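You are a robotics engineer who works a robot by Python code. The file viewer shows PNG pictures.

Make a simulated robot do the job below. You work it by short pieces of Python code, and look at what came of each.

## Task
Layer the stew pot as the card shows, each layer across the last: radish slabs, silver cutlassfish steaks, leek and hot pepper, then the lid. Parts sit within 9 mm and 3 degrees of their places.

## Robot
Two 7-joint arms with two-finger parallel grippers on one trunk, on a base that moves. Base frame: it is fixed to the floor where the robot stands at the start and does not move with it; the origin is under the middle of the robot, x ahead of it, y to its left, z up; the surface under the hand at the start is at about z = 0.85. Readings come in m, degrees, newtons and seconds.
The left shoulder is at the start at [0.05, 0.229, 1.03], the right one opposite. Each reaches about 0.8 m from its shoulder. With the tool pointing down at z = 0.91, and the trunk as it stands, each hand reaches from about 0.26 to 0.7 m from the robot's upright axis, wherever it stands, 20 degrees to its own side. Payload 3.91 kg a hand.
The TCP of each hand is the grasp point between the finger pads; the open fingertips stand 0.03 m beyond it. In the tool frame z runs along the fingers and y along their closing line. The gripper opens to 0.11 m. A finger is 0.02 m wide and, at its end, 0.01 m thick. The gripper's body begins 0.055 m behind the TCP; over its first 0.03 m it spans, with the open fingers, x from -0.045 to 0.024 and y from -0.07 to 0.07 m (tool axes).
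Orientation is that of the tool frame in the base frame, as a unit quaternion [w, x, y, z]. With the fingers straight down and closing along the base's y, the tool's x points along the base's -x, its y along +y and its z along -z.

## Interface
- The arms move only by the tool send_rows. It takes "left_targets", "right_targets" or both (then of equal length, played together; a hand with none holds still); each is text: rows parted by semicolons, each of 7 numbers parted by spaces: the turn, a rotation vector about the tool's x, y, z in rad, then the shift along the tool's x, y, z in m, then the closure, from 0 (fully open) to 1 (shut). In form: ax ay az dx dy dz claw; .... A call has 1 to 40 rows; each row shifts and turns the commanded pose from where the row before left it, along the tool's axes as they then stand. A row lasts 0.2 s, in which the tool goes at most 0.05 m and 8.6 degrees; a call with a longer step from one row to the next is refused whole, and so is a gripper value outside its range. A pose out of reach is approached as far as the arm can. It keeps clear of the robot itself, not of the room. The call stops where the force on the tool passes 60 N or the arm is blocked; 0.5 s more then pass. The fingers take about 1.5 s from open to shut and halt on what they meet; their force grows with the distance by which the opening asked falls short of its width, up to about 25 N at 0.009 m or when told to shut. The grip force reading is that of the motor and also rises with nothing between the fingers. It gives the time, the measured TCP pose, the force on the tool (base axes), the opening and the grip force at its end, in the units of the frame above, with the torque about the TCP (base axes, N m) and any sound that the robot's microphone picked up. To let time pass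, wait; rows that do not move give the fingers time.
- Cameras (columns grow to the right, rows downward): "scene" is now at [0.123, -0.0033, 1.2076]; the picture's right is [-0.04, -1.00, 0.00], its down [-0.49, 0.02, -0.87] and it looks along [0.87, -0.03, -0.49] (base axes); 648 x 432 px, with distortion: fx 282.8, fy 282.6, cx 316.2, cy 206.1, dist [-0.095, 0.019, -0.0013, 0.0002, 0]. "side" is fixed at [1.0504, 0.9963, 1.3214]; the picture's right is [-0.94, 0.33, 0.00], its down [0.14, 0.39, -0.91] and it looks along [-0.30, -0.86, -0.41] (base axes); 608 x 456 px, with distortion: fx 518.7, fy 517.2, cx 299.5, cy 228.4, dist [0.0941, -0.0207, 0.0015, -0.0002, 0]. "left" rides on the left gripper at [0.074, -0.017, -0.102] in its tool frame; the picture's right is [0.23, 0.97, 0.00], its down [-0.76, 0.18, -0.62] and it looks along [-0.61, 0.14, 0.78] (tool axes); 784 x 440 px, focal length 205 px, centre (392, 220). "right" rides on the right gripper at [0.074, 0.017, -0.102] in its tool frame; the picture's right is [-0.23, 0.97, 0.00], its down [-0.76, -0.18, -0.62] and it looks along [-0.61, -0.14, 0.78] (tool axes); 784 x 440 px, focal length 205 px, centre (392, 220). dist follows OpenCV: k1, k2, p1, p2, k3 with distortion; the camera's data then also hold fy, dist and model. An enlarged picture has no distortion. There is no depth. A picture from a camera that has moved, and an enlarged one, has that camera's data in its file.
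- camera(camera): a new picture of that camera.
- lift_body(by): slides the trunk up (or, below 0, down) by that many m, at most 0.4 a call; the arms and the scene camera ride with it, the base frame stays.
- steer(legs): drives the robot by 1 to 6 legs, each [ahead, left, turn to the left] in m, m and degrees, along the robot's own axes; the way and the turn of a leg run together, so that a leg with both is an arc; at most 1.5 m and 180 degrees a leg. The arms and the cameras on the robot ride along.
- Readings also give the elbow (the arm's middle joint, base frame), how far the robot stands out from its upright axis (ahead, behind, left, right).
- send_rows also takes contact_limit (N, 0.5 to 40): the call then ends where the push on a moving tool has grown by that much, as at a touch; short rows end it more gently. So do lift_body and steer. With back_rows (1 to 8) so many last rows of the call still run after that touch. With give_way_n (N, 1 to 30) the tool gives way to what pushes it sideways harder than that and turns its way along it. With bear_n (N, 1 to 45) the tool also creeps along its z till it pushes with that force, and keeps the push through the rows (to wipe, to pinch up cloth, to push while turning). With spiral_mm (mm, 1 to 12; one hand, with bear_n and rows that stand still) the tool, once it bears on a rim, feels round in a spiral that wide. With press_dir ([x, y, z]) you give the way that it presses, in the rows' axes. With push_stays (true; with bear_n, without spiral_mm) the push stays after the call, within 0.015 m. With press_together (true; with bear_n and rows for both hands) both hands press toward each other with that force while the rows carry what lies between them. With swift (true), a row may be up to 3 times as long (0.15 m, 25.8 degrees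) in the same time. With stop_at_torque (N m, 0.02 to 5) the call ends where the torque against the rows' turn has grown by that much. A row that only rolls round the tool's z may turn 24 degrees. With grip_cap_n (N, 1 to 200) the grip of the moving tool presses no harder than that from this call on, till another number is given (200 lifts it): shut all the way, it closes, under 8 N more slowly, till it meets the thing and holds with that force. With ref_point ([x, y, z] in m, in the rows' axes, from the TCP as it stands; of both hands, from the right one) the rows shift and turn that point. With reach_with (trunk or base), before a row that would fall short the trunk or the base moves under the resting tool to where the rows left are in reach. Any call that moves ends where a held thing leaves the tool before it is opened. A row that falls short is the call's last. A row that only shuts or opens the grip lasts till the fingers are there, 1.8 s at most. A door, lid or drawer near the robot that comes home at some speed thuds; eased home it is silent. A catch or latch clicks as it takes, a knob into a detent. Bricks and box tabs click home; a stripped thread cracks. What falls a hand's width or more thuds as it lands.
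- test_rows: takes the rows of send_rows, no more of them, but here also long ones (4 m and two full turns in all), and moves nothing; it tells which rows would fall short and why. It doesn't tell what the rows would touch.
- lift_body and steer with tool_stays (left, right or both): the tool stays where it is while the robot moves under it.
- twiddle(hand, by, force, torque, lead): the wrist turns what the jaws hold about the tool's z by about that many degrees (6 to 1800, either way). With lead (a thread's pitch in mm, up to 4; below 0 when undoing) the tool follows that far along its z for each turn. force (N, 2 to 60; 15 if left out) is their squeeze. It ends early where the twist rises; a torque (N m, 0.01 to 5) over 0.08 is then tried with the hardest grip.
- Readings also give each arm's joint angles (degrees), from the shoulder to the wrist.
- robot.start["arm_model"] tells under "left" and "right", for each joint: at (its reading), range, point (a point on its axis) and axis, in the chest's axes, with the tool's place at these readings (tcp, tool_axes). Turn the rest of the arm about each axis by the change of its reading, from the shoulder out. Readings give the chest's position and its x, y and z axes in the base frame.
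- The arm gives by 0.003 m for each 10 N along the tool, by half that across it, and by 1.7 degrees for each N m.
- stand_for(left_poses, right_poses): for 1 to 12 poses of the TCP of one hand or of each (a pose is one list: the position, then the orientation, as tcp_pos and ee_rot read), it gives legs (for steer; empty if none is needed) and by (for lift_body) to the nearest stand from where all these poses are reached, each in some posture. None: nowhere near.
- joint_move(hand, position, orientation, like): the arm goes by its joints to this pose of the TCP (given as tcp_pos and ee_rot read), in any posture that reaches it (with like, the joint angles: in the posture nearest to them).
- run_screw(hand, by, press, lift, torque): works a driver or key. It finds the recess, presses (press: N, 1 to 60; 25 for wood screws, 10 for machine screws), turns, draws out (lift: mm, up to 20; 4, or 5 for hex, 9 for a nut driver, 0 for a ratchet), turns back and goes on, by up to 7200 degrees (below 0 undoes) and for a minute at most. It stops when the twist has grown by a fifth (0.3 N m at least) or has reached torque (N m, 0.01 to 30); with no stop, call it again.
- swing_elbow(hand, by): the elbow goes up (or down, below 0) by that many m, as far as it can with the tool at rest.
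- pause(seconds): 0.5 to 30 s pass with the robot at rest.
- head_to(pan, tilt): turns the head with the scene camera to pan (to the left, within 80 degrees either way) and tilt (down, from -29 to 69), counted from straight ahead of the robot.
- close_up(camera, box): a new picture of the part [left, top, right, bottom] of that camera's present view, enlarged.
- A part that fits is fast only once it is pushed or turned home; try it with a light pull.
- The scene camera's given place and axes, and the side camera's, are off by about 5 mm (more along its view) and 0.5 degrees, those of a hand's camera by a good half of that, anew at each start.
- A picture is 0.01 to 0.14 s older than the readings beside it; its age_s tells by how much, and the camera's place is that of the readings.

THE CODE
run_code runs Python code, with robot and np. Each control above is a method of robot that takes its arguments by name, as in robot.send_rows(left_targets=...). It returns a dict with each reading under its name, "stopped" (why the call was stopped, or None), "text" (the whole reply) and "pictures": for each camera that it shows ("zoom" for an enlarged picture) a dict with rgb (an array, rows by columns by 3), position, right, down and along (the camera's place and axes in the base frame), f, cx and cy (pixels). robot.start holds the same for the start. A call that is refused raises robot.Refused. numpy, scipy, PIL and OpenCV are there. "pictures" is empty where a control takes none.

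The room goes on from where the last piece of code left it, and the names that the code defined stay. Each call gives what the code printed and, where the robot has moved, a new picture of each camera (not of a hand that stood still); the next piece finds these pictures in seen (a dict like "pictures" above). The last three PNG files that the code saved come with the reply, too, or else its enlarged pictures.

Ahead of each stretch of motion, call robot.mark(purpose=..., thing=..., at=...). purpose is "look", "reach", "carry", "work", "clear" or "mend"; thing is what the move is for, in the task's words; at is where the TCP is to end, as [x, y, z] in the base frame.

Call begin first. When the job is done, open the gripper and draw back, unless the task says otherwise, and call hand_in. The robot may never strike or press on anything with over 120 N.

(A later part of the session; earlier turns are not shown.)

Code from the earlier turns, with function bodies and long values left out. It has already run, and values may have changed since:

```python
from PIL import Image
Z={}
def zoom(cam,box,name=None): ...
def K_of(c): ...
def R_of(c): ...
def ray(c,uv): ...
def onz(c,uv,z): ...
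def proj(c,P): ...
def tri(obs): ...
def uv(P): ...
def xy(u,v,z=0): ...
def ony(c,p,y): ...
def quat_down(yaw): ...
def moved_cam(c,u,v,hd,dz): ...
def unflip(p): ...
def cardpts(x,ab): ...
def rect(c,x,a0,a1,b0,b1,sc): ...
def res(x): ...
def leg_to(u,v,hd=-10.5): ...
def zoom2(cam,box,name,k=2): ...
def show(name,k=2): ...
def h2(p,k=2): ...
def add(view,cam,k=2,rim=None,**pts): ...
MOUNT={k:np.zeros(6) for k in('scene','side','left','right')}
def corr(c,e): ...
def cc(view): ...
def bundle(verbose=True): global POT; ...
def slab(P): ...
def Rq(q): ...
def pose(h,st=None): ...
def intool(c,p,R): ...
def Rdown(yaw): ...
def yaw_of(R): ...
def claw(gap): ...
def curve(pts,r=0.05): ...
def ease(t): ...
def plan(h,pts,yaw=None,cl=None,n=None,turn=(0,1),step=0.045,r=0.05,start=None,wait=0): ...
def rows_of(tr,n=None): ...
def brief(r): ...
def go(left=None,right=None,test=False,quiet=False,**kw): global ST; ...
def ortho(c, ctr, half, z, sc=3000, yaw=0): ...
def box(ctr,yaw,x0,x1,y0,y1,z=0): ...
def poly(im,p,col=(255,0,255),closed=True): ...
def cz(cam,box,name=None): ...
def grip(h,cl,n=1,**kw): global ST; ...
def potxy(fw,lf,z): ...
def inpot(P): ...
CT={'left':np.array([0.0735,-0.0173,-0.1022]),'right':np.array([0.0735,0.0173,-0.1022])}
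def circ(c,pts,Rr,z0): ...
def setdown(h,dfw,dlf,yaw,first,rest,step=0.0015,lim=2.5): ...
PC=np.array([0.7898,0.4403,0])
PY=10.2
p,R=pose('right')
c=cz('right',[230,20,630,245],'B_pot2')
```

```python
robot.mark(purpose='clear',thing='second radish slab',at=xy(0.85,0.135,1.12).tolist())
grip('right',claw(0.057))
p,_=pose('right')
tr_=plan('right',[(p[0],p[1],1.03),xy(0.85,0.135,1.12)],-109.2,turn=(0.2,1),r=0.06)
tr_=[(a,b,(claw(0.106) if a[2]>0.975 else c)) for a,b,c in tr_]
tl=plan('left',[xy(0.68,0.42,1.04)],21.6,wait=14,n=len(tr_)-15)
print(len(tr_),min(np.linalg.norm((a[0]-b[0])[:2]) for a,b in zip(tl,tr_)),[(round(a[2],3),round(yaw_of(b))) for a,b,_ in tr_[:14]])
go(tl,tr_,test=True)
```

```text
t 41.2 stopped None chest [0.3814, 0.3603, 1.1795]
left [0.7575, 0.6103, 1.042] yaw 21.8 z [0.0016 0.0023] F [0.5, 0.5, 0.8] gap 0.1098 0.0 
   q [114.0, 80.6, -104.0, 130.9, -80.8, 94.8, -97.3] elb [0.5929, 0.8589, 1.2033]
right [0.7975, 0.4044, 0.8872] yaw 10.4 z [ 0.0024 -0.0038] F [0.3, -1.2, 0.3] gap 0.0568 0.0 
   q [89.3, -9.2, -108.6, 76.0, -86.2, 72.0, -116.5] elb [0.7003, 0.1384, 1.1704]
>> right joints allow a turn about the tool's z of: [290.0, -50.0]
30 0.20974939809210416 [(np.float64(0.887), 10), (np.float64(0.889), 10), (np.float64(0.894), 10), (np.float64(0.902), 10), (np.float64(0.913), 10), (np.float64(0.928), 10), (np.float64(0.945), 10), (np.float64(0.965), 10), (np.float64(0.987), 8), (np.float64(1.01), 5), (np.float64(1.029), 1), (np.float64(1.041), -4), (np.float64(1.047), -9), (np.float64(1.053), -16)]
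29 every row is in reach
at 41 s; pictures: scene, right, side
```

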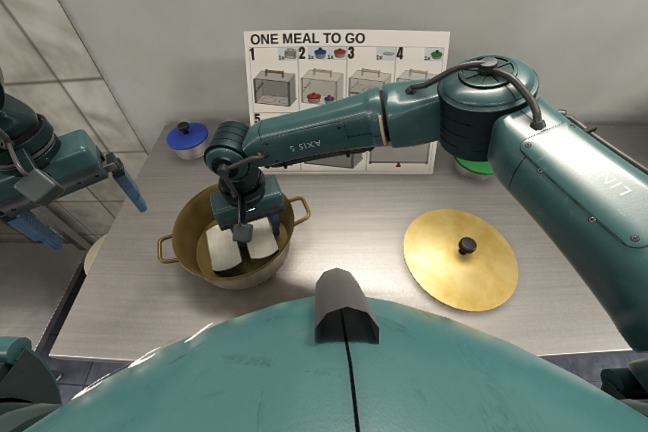

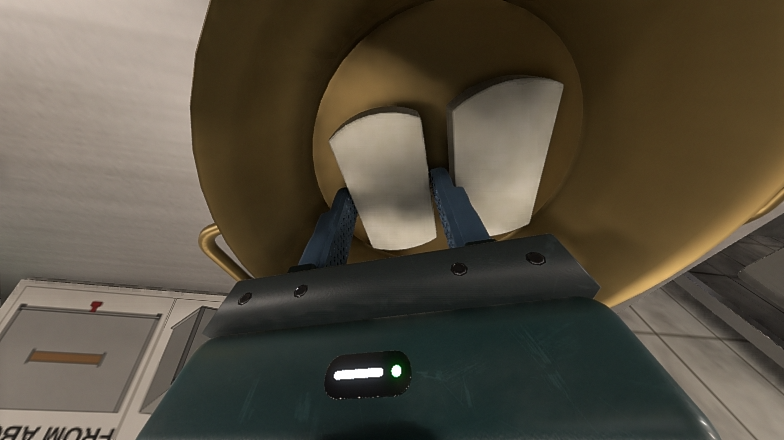

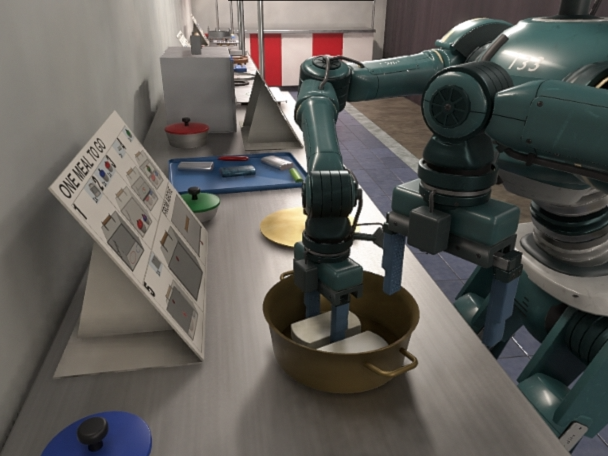

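```python
go(tl,tr_)
def potview(z,boxes,cam='scene',bx=[145,170,325,295],name='pv'):
    c=cz(cam,bx,name);ims=[]
    im,tp=ortho(c,PC,0.15,0.925,3000,PY);poly(im,tp([potxy(0.1072*np.cos(t),0.1072*np.sin(t),0) for t in np.linspace(0,6.283,90)]),(0,255,0));ims.append(im)
    im,tp=ortho(c,PC,0.09,z,5000,PY)
    for fw,lf,a,b in boxes:poly(im,tp(box(potxy(fw,lf,0),PY,-a,a,-b,b)),(0,255,255))
    ims.append(im);Image.fromarray(np.hstack(ims)).save(name+'_o.png');return c
c=potview(0.873,[(0,.032,.0443,.0265),(0,-.032,.0443,.0265)])
```

```text
t 47.4 stopped None chest [0.3813, 0.3603, 1.1797]
left [0.7453, 0.2899, 1.0412] yaw 21.8 z [0.0016 0.0023] F [0.0, -0.3, -0.7] gap 0.1098 0.0 
   q [106.9, 16.0, -98.1, 106.3, -75.3, 82.6, -59.3] elb [0.7696, 0.5882, 1.2652]
right [0.8592, -0.0228, 1.1201] yaw -109.5 z [-0.0023  0.0033] F [-0.4, -0.4, 0.2] gap 0.1061 0.1 
   q [115.5, 41.7, -108.2, 73.9, -71.5, 94.6, -51.4] elb [0.5704, -0.1043, 1.2796]
>> left joints allow a turn about the tool's z of: [110.0, -280.0]
>> right joints allow a turn about the tool's z of: [230.0, -120.0]
at 47 s; pictures: scene, right, left, side, pv_o.png
```

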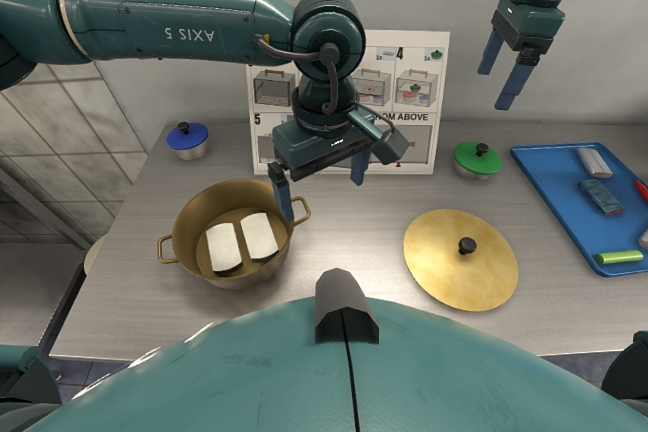

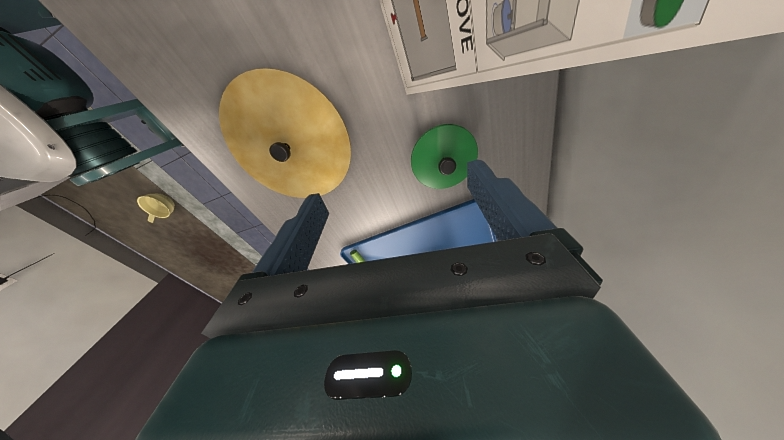

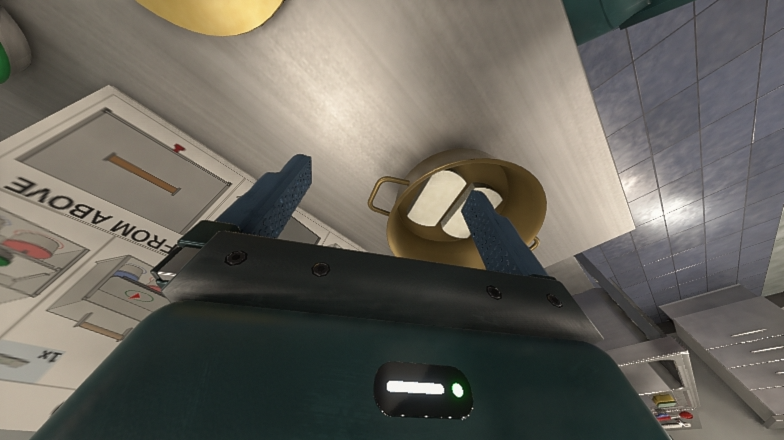

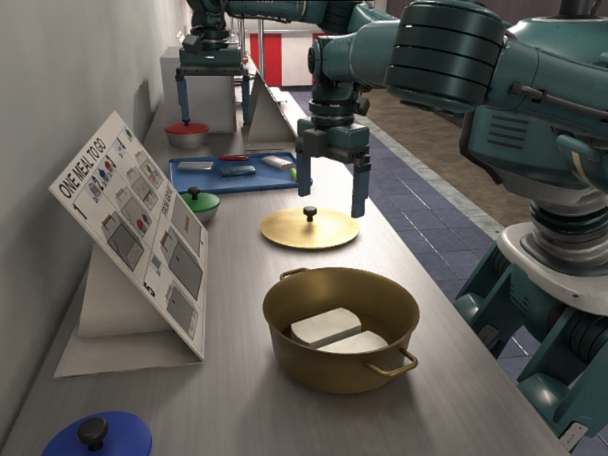

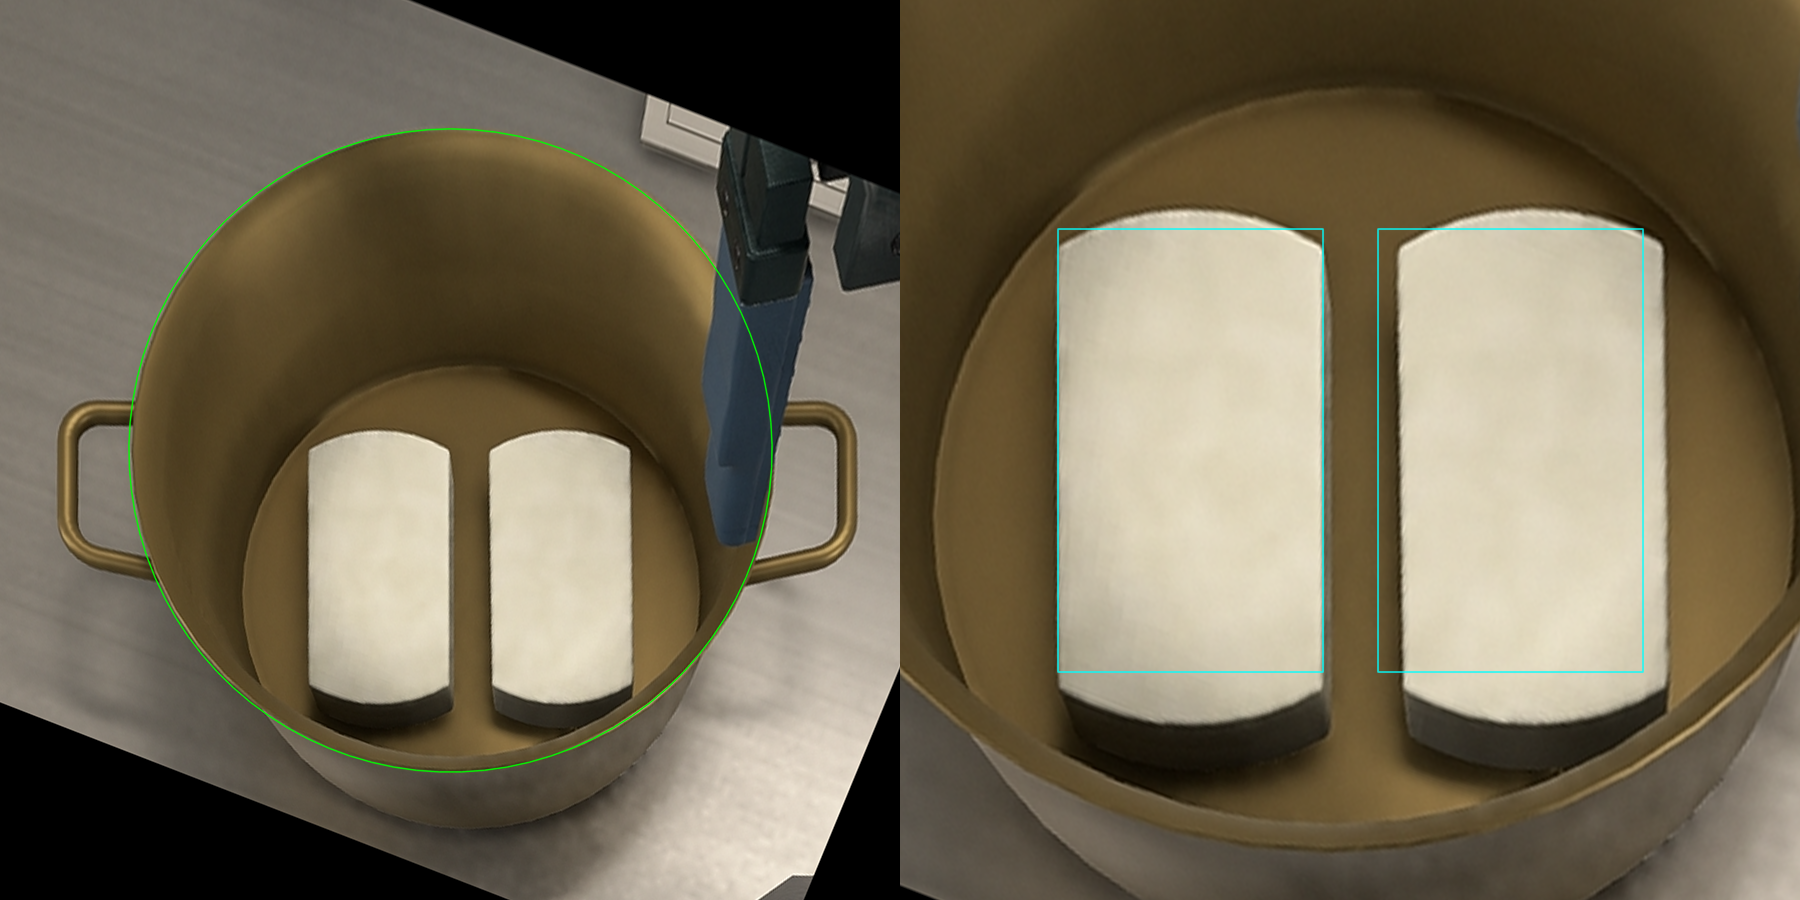

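```python
f=uv(onz(corr(seen['right'],MOUNT['right']),(155,205),0.03));print(f)
zoom2('right',[170,60,430,206],'lid_r9',1)
assert f[0]<-0.15 or f[1]<-0.7
robot.mark(purpose='reach',thing='cutlassfish steak',at=[0.6175,-0.412,0.888])
ST=robot.steer(legs=[leg_to(0.305,-0.14,-10.5)]);brief(ST);print(ST['robot x, y, heading'])
c=cz('scene',[270,130,490,277],'tray10');show('tray10')
```

```text
[-0.9858  0.0741  0.03  ]
t 53.0 stopped None chest [0.2769, -0.2001, 1.1791]
left [0.6404, -0.2689, 1.0405] yaw 22.4 z [-0.0004  0.002 ] F [0.2, 0.9, 0.2] gap 0.1098 0.0 
   q [106.9, 16.0, -98.1, 106.3, -75.3, 82.5, -59.3] elb [0.6636, 0.0278, 1.2663]
right [0.7584, -0.5785, 1.1189] yaw -108.8 z [-0.0007  0.0044] F [-0.2, 0.4, 0.1] gap 0.1061 0.0 
   q [115.5, 41.8, -108.2, 74.2, -71.5, 94.5, -51.2] elb [0.468, -0.6675, 1.2812]
[0.2787, -0.2005, -10.2]
at 53 s; pictures: scene, right, left, side, lid_r9.png, tray10.png
```

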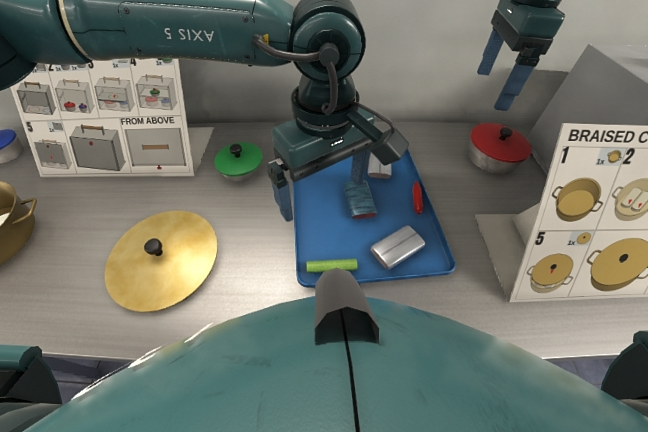

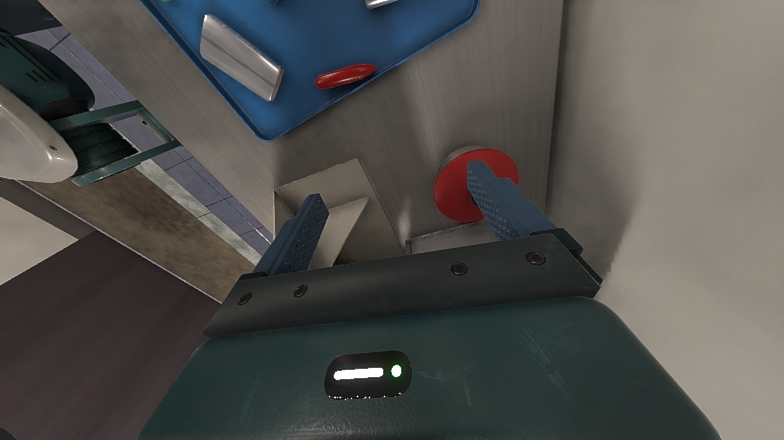

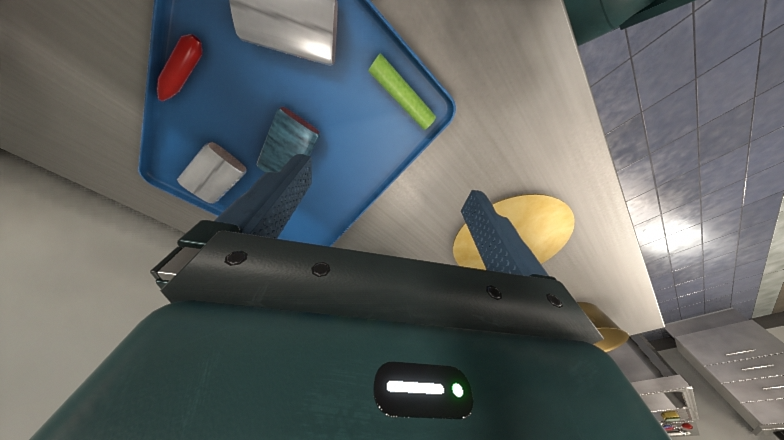

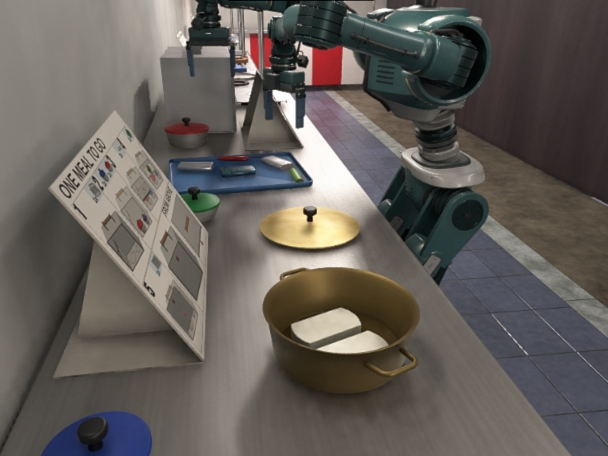

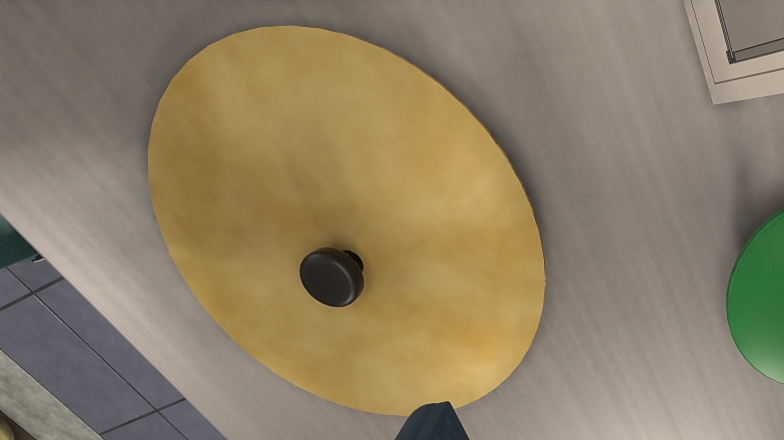

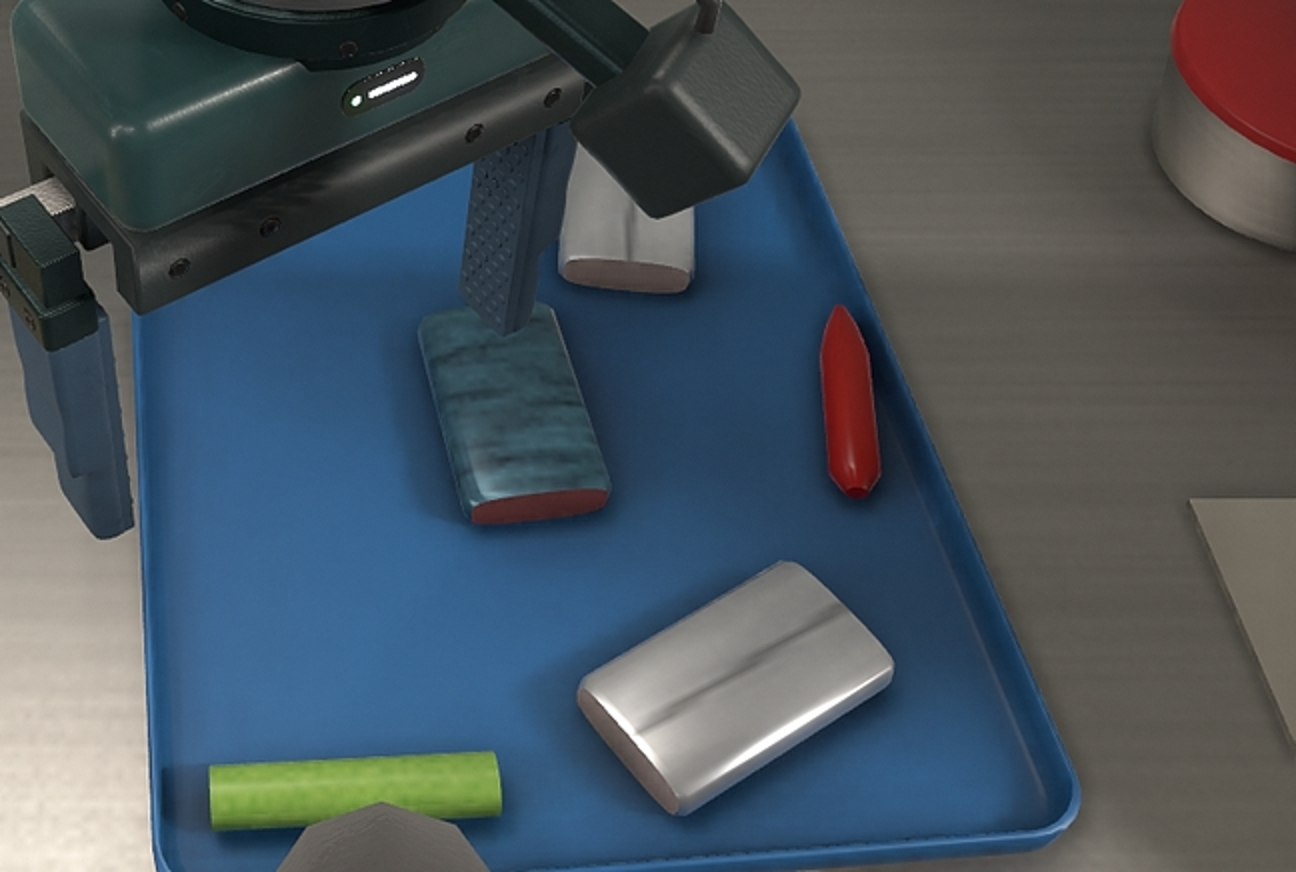

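```python
print(slab(onz(c,h2([(577,692),(682,814),(898,668),(790,562)]),0.863)))
tl=plan('left',[(0.6178,-0.4118,0.975),(0.6178,-0.4118,0.922)],21.6,n=9)
go(tl,test=True)
```

```text
(array([ 0.6187, -0.4115,  0.863 ]), -67.48, np.float64(0.095), np.float64(0.0509))
9 every row is in reach
at 53 s; pictures: scene, side
```

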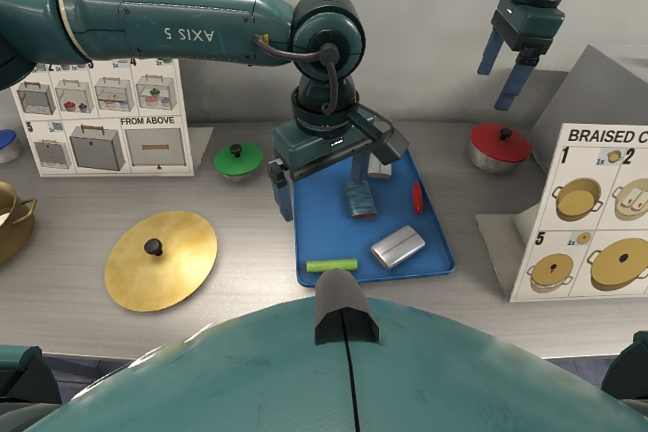

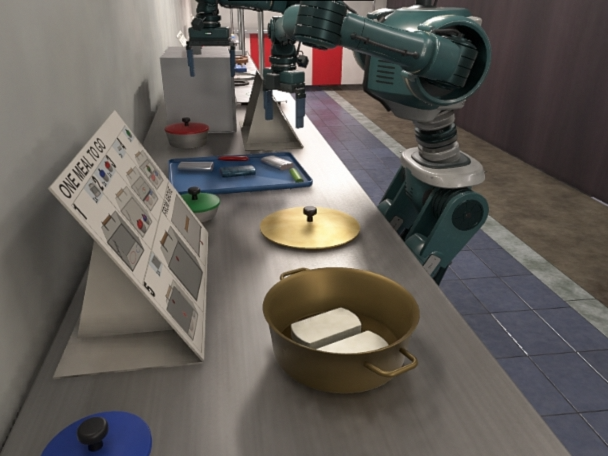

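```python
go(tl)
def handview(h,z,a,b,name,bx=[250,90,550,258],ctr=None,yaw=None,half=0.08):
    c=cz(h,bx,name);p,R=pose(h);pc=Z[name]['position']-R.apply(CT[h]);print('tcp by cam',pc,'read',p)
    ctr=(p+pc)/2 if ctr is None else ctr;yaw=yaw_of(R) if yaw is None else yaw;print('drawn at',ctr,yaw)
    im,tp=ortho(c,ctr,half,z,5000,yaw);poly(im,tp(box(ctr,yaw,-a,a,-b,b)),(0,255,0));Image.fromarray(im).save(name+'_o.png');return c
c=handview('left',0.865,0.026,0.046,'F1_pre')
```

```text
t 55.2 stopped None chest [0.2768, -0.2004, 1.1791]
left [0.6187, -0.4115, 0.9233] yaw 21.3 z [ 0.0066 -0.0028] F [-0.3, -0.3, 0.8] gap 0.1098 0.1 
   q [92.9, -12.4, -105.6, 77.8, -83.9, 74.8, -59.3] elb [0.6426, -0.1202, 1.1886]
right [0.7583, -0.5789, 1.1188] yaw -108.8 z [-0.0023  0.0033] F [-0.7, 0.8, 0.0] gap 0.1061 0.1 
   q [115.5, 41.8, -108.2, 74.2, -71.5, 94.5, -51.2] elb [0.468, -0.6675, 1.2812]
>> left joints allow a turn about the tool's z of: [110.0, -240.0]
tcp by cam [ 0.6193 -0.4105  0.9227] read [ 0.6187 -0.4115  0.9233]
drawn at [ 0.619 -0.411  0.923] 21.315978734694763
at 55 s; pictures: scene, left, side, F1_pre_o.png
```

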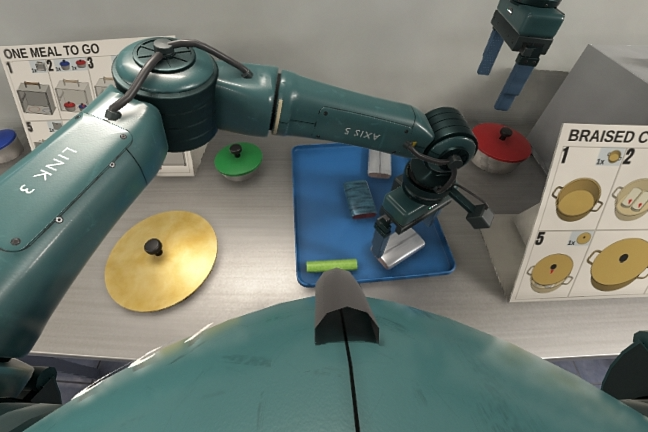

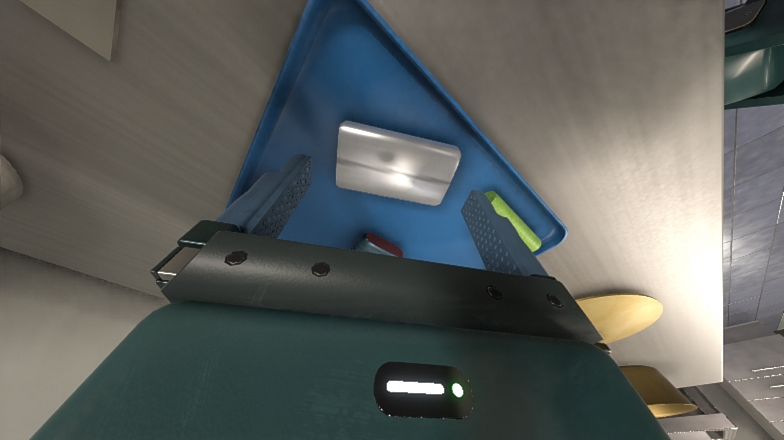

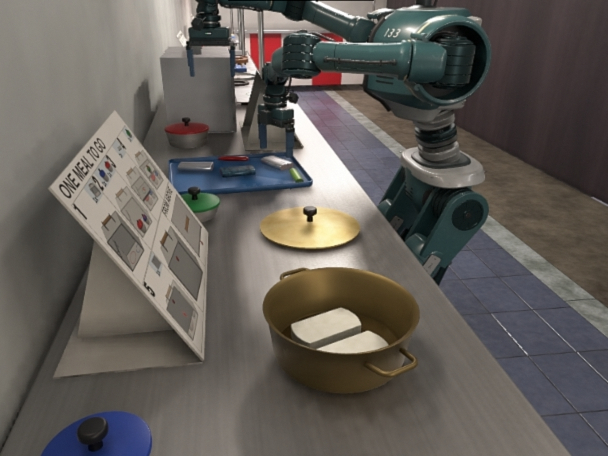

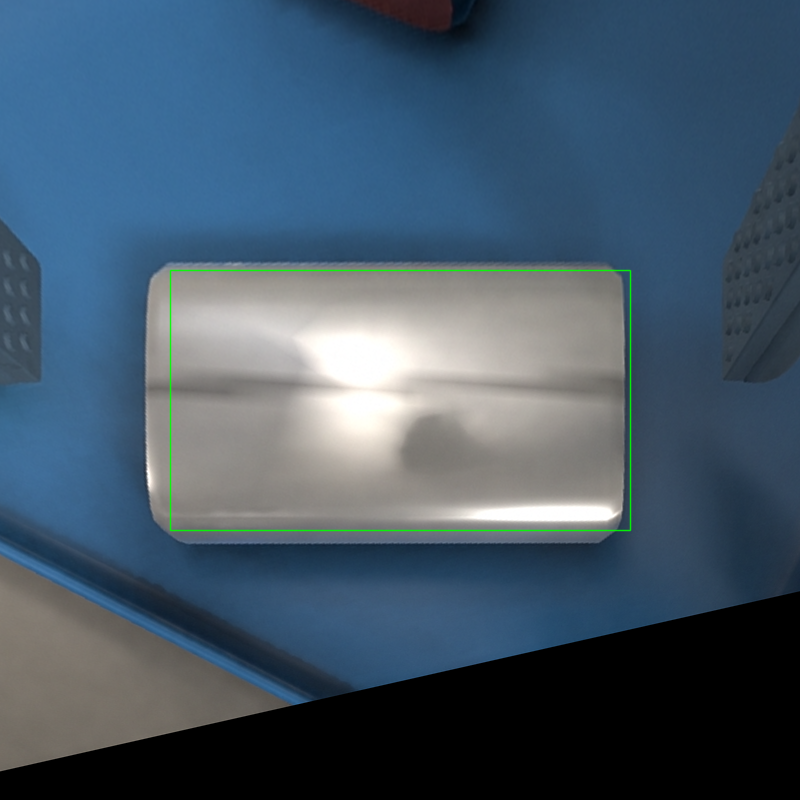

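```python
go(left=plan('left',[(0.618,-0.4097,0.8872)],21.3,n=4))
if not ST['stopped'] and abs(ST['left_contact_force'][2])<3: grip('left',1,grip_cap_n=10)
c=handview('left',0.865,0.026,0.046,'F1_in')
```

```text
t 56.5 stopped None chest [0.2769, -0.2005, 1.1791]
left [0.6172, -0.408, 0.8873] yaw 21.4 z [-0.0036 -0.0027] F [-0.6, 0.1, 0.0] gap 0.1098 0.0 
   q [89.2, -12.9, -108.6, 76.6, -86.2, 71.8, -59.4] elb [0.6433, -0.1234, 1.1708]
right [0.7583, -0.5789, 1.1188] yaw -109.0 z [-0.0035  0.0049] F [0.3, 0.3, -0.8] gap 0.1061 0.0 
   q [115.5, 41.8, -108.2, 74.2, -71.5, 94.5, -51.2] elb [0.468, -0.6675, 1.2812]
>> left joints allow a turn about the tool's z of: [110.0, -240.0]
t 58.1 stopped None chest [0.2768, -0.2005, 1.1791]
left [0.6171, -0.4081, 0.8878] yaw 21.4 z [-0.0039 -0.0007] F [1.2, 0.7, 0.5] gap 0.0888 8.5 
   q [89.2, -12.9, -108.6, 76.6, -86.2, 71.9, -59.4] elb [0.6433, -0.1234, 1.1708]
right [0.7583, -0.5789, 1.1188] yaw -109.0 z [-0.0035  0.0049] F [0.4, -0.6, -0.1] gap 0.1061 0.1 
   q [115.5, 41.8, -108.2, 74.2, -71.5, 94.5, -51.2] elb [0.468, -0.6675, 1.2812]
>> left joints allow a turn about the tool's z of: [110.0, -240.0]
tcp by cam [ 0.6164 -0.4083  0.8871] read [ 0.6171 -0.4081  0.8878]
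drawn at [ 0.6167 -0.4082  0.8875] 21.429204129604052
at 58 s; pictures: scene, left, side, F1_in_o.png
```

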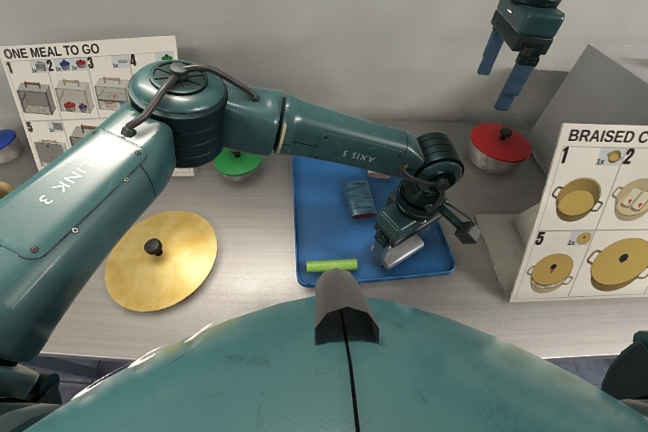

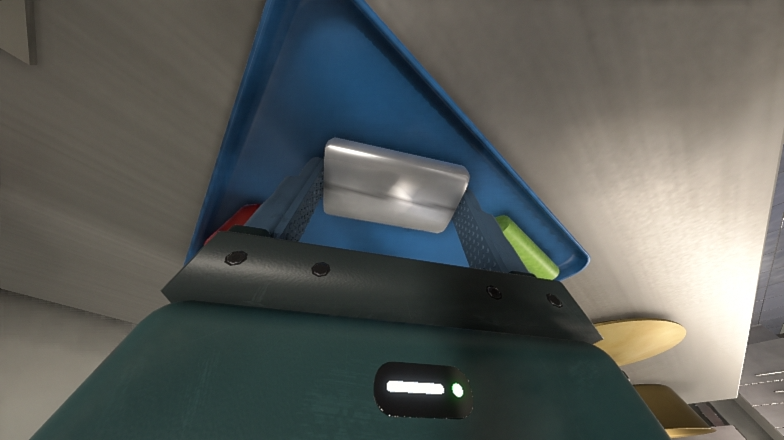

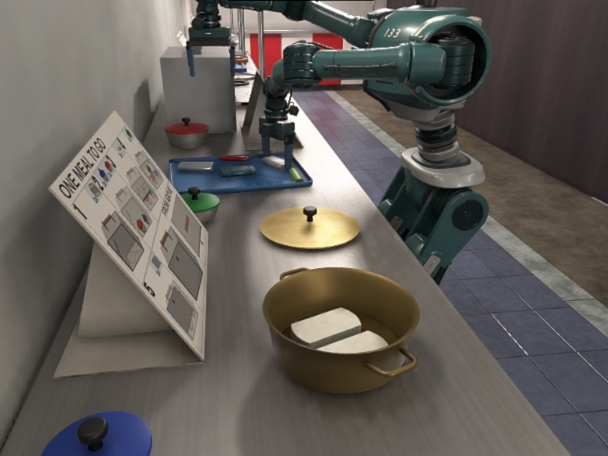

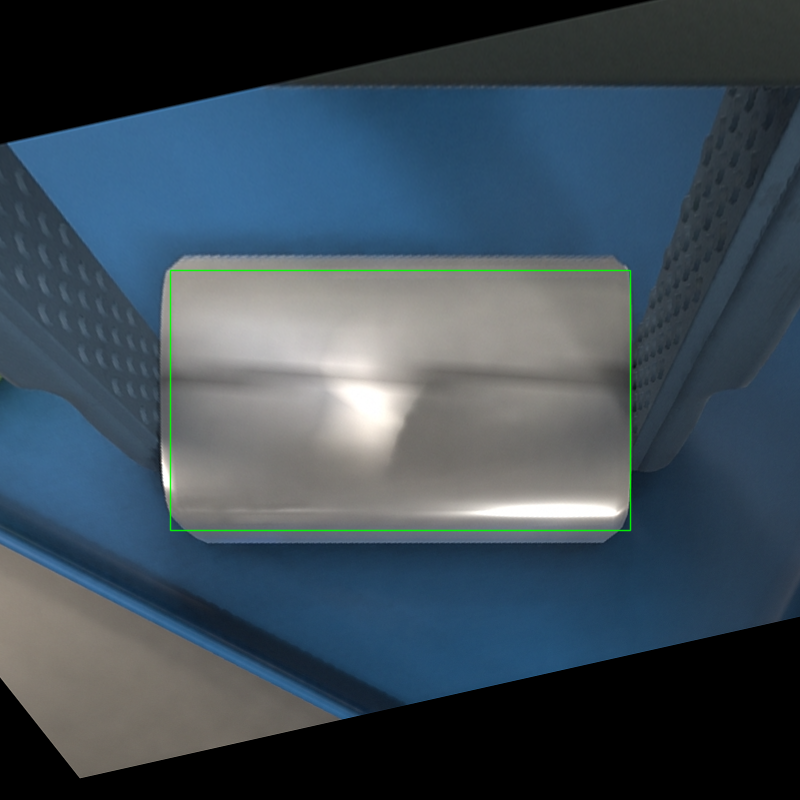

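```python
robot.mark(purpose='carry',thing='cutlassfish steak',at=potxy(-0.0315,0,0.906).tolist())
go(left=plan('left',[(0.617,-0.408,0.99),xy(0.675,-0.04,1.02)],10.2,turn=(0.25,1),r=0.06))
assert ST['left_finger_gap']>0.085 and not ST['stopped']
robot.mark(purpose='reach',thing='second cutlassfish steak',at=[0.848,-0.450,0.888])
ST=robot.steer(legs=[leg_to(0.31,-0.02,-10.5)]);brief(ST);print(ST['robot x, y, heading'])
c=cz('scene',[340,130,560,277],'tray11');show('tray11')
c=cz('right',[250,20,550,188],'F2_hi');show('F2_hi')
```

```text
t 60.9 stopped None chest [0.2769, -0.2006, 1.1789]
left [0.6568, -0.166, 1.0197] yaw 10.0 z [0.0035 0.0063] F [0.6, 0.1, -0.9] gap 0.0885 8.9 
   q [106.6, 35.4, -102.2, 119.2, -79.5, 81.8, -78.1] elb [0.6434, 0.1304, 1.2505]
right [0.7566, -0.5797, 1.119] yaw -109.0 z [-0.0035  0.0049] F [-0.2, -0.3, -0.4] gap 0.1061 0.0 
   q [115.5, 41.8, -108.2, 74.2, -71.5, 94.5, -51.2] elb [0.468, -0.6675, 1.2812]
>> left joints allow a turn about the tool's z of: [90.0, -270.0]
t 62.8 stopped None chest [0.299, -0.0742, 1.1795]
left [0.6806, -0.0423, 1.0202] yaw 9.8 z [0.0036 0.0043] F [-0.8, 0.1, -0.5] gap 0.0883 8.8 
   q [106.6, 35.5, -102.2, 119.3, -79.5, 81.7, -78.0] elb [0.6703, 0.2543, 1.2508]
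right [0.7772, -0.4566, 1.1198] yaw -109.3 z [-0.0035  0.0049] F [-0.1, -0.1, -0.2] gap 0.1061 0.1 
   q [115.5, 41.8, -108.2, 74.2, -71.5, 94.5, -51.2] elb [0.4875, -0.5396, 1.277]
[0.303, -0.0739, -10.5]
at 63 s; pictures: scene, right, left, side, tray11.png, F2_hi.png
```

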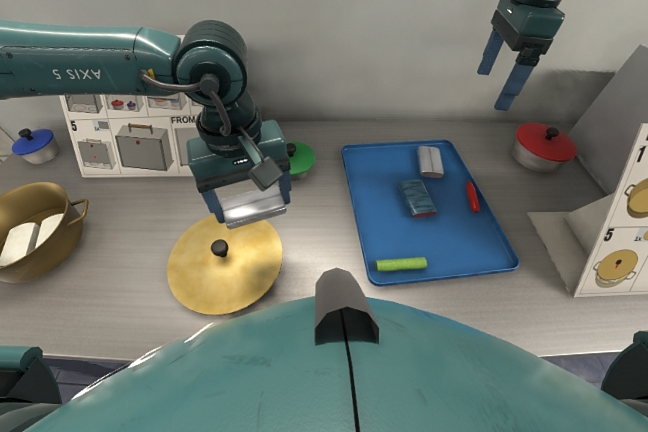

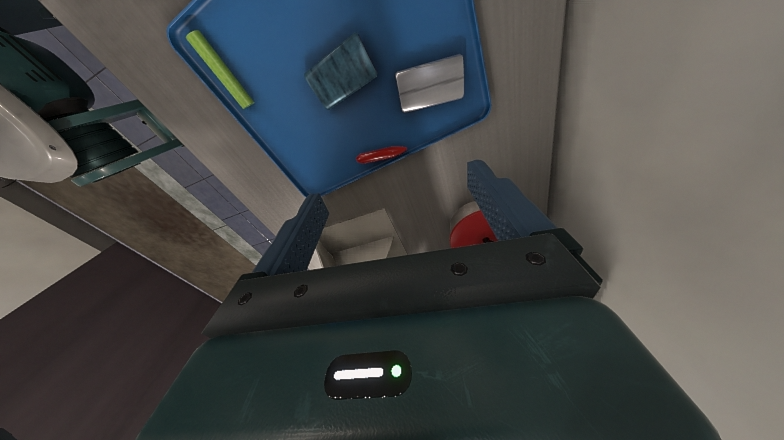

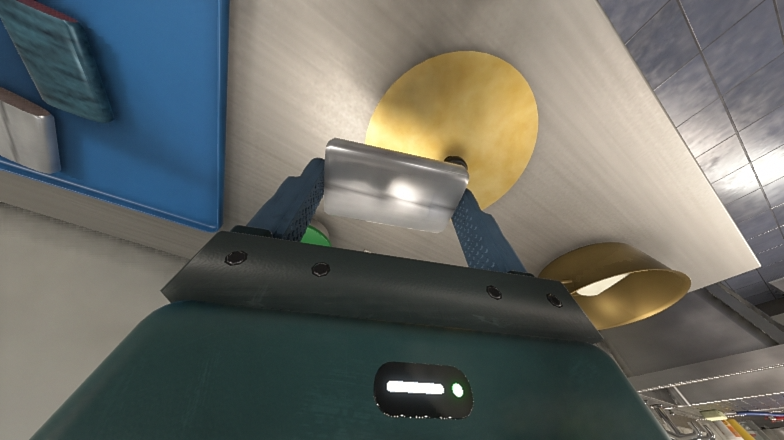

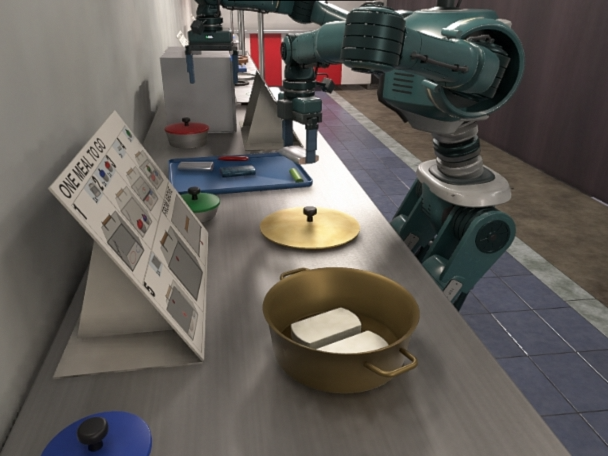

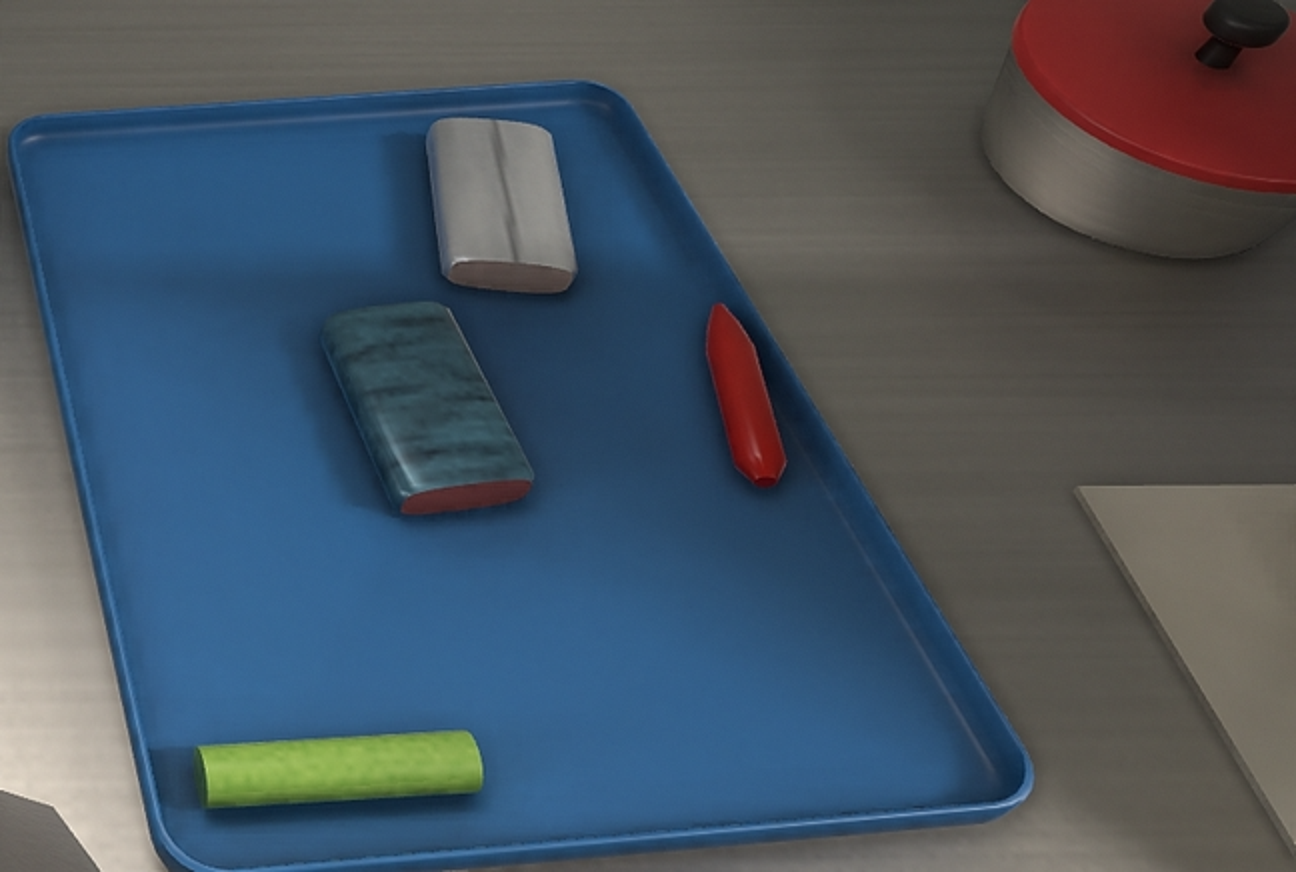

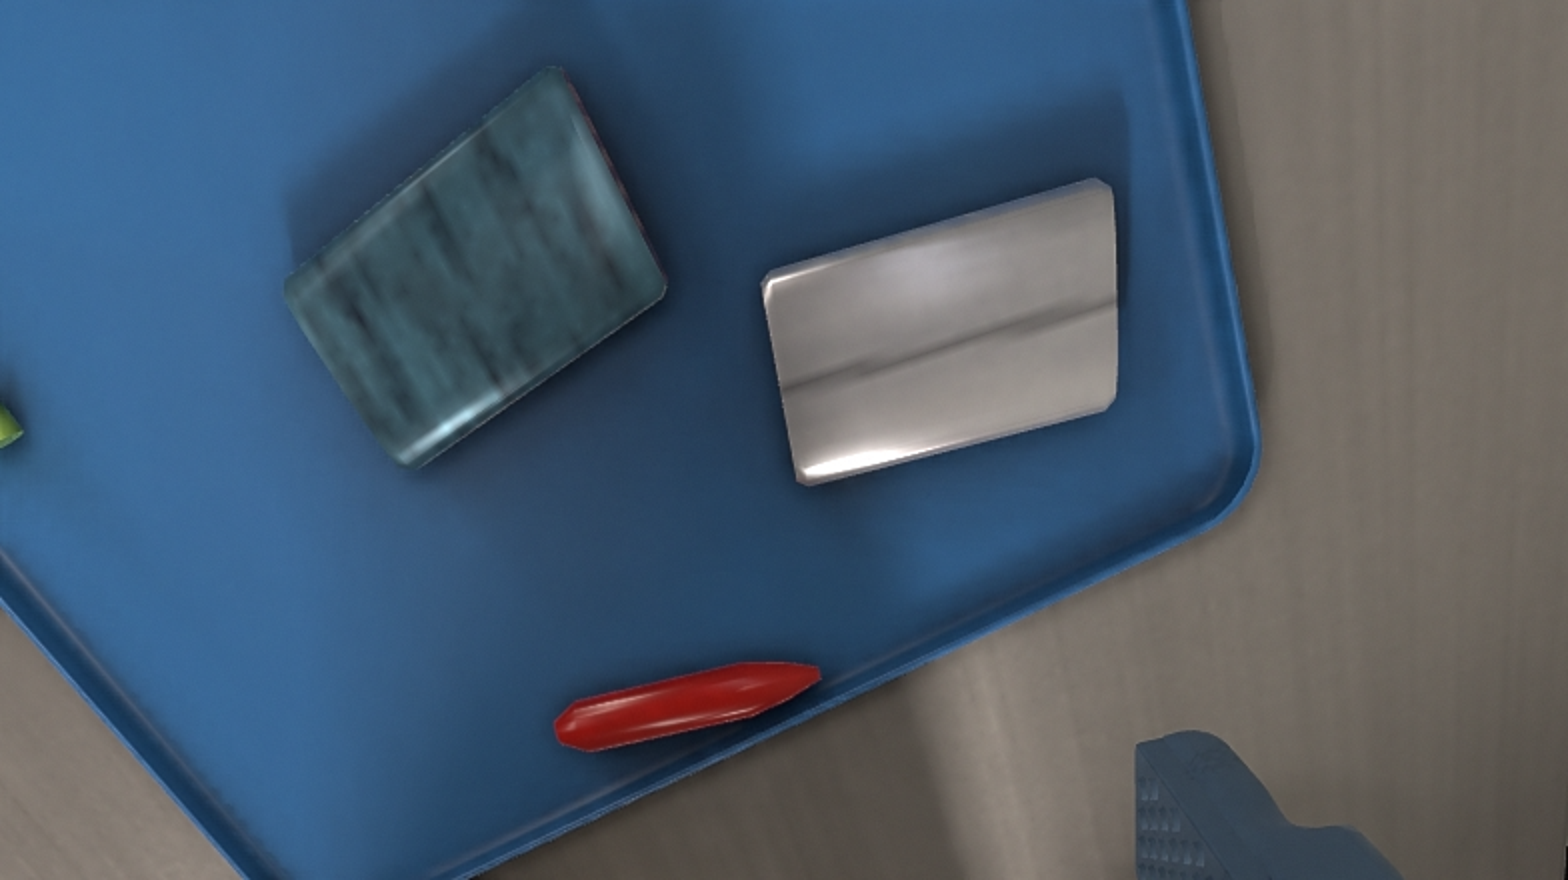

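```python
f2=slab(onz(c,h2([(760,275),(797,488),(1116,409),(1112,178)]),0.868));print(f2)
t=f2[0]
go(right=plan('right',[(t[0],t[1],0.98),(t[0],t[1],0.922)],-109.2,claw(0.103),n=9))
c=handview('right',0.865,0.026,0.046,'F2_pre',half=0.09)
```

```text
(array([ 0.8445, -0.4473,  0.868 ]), -19.45, np.float64(0.0923), np.float64(0.0526))
t 65.0 stopped None chest [0.2995, -0.0748, 1.1792]
left [0.681, -0.0408, 1.0201] yaw 9.8 z [0.0036 0.0043] F [-0.6, -0.1, 0.2] gap 0.0883 8.6 
   q [106.6, 35.5, -102.2, 119.2, -79.5, 81.7, -78.0] elb [0.6711, 0.2551, 1.2519]
right [0.8463, -0.4463, 0.9214] yaw -109.2 z [ 0.0018 -0.0061] F [0.2, 1.0, -0.3] gap 0.1032 0.1 
   q [91.8, 29.2, -109.7, 54.7, -77.8, 75.6, -57.6] elb [0.5566, -0.4925, 1.1816]
>> right joints allow a turn about the tool's z of: [230.0, -110.0]
tcp by cam [ 0.8453 -0.4467  0.9216] read [ 0.8463 -0.4463  0.9214]
drawn at [ 0.8458 -0.4465  0.9215] -109.21723870384
at 65 s; pictures: scene, right, side, F2_pre_o.png
```

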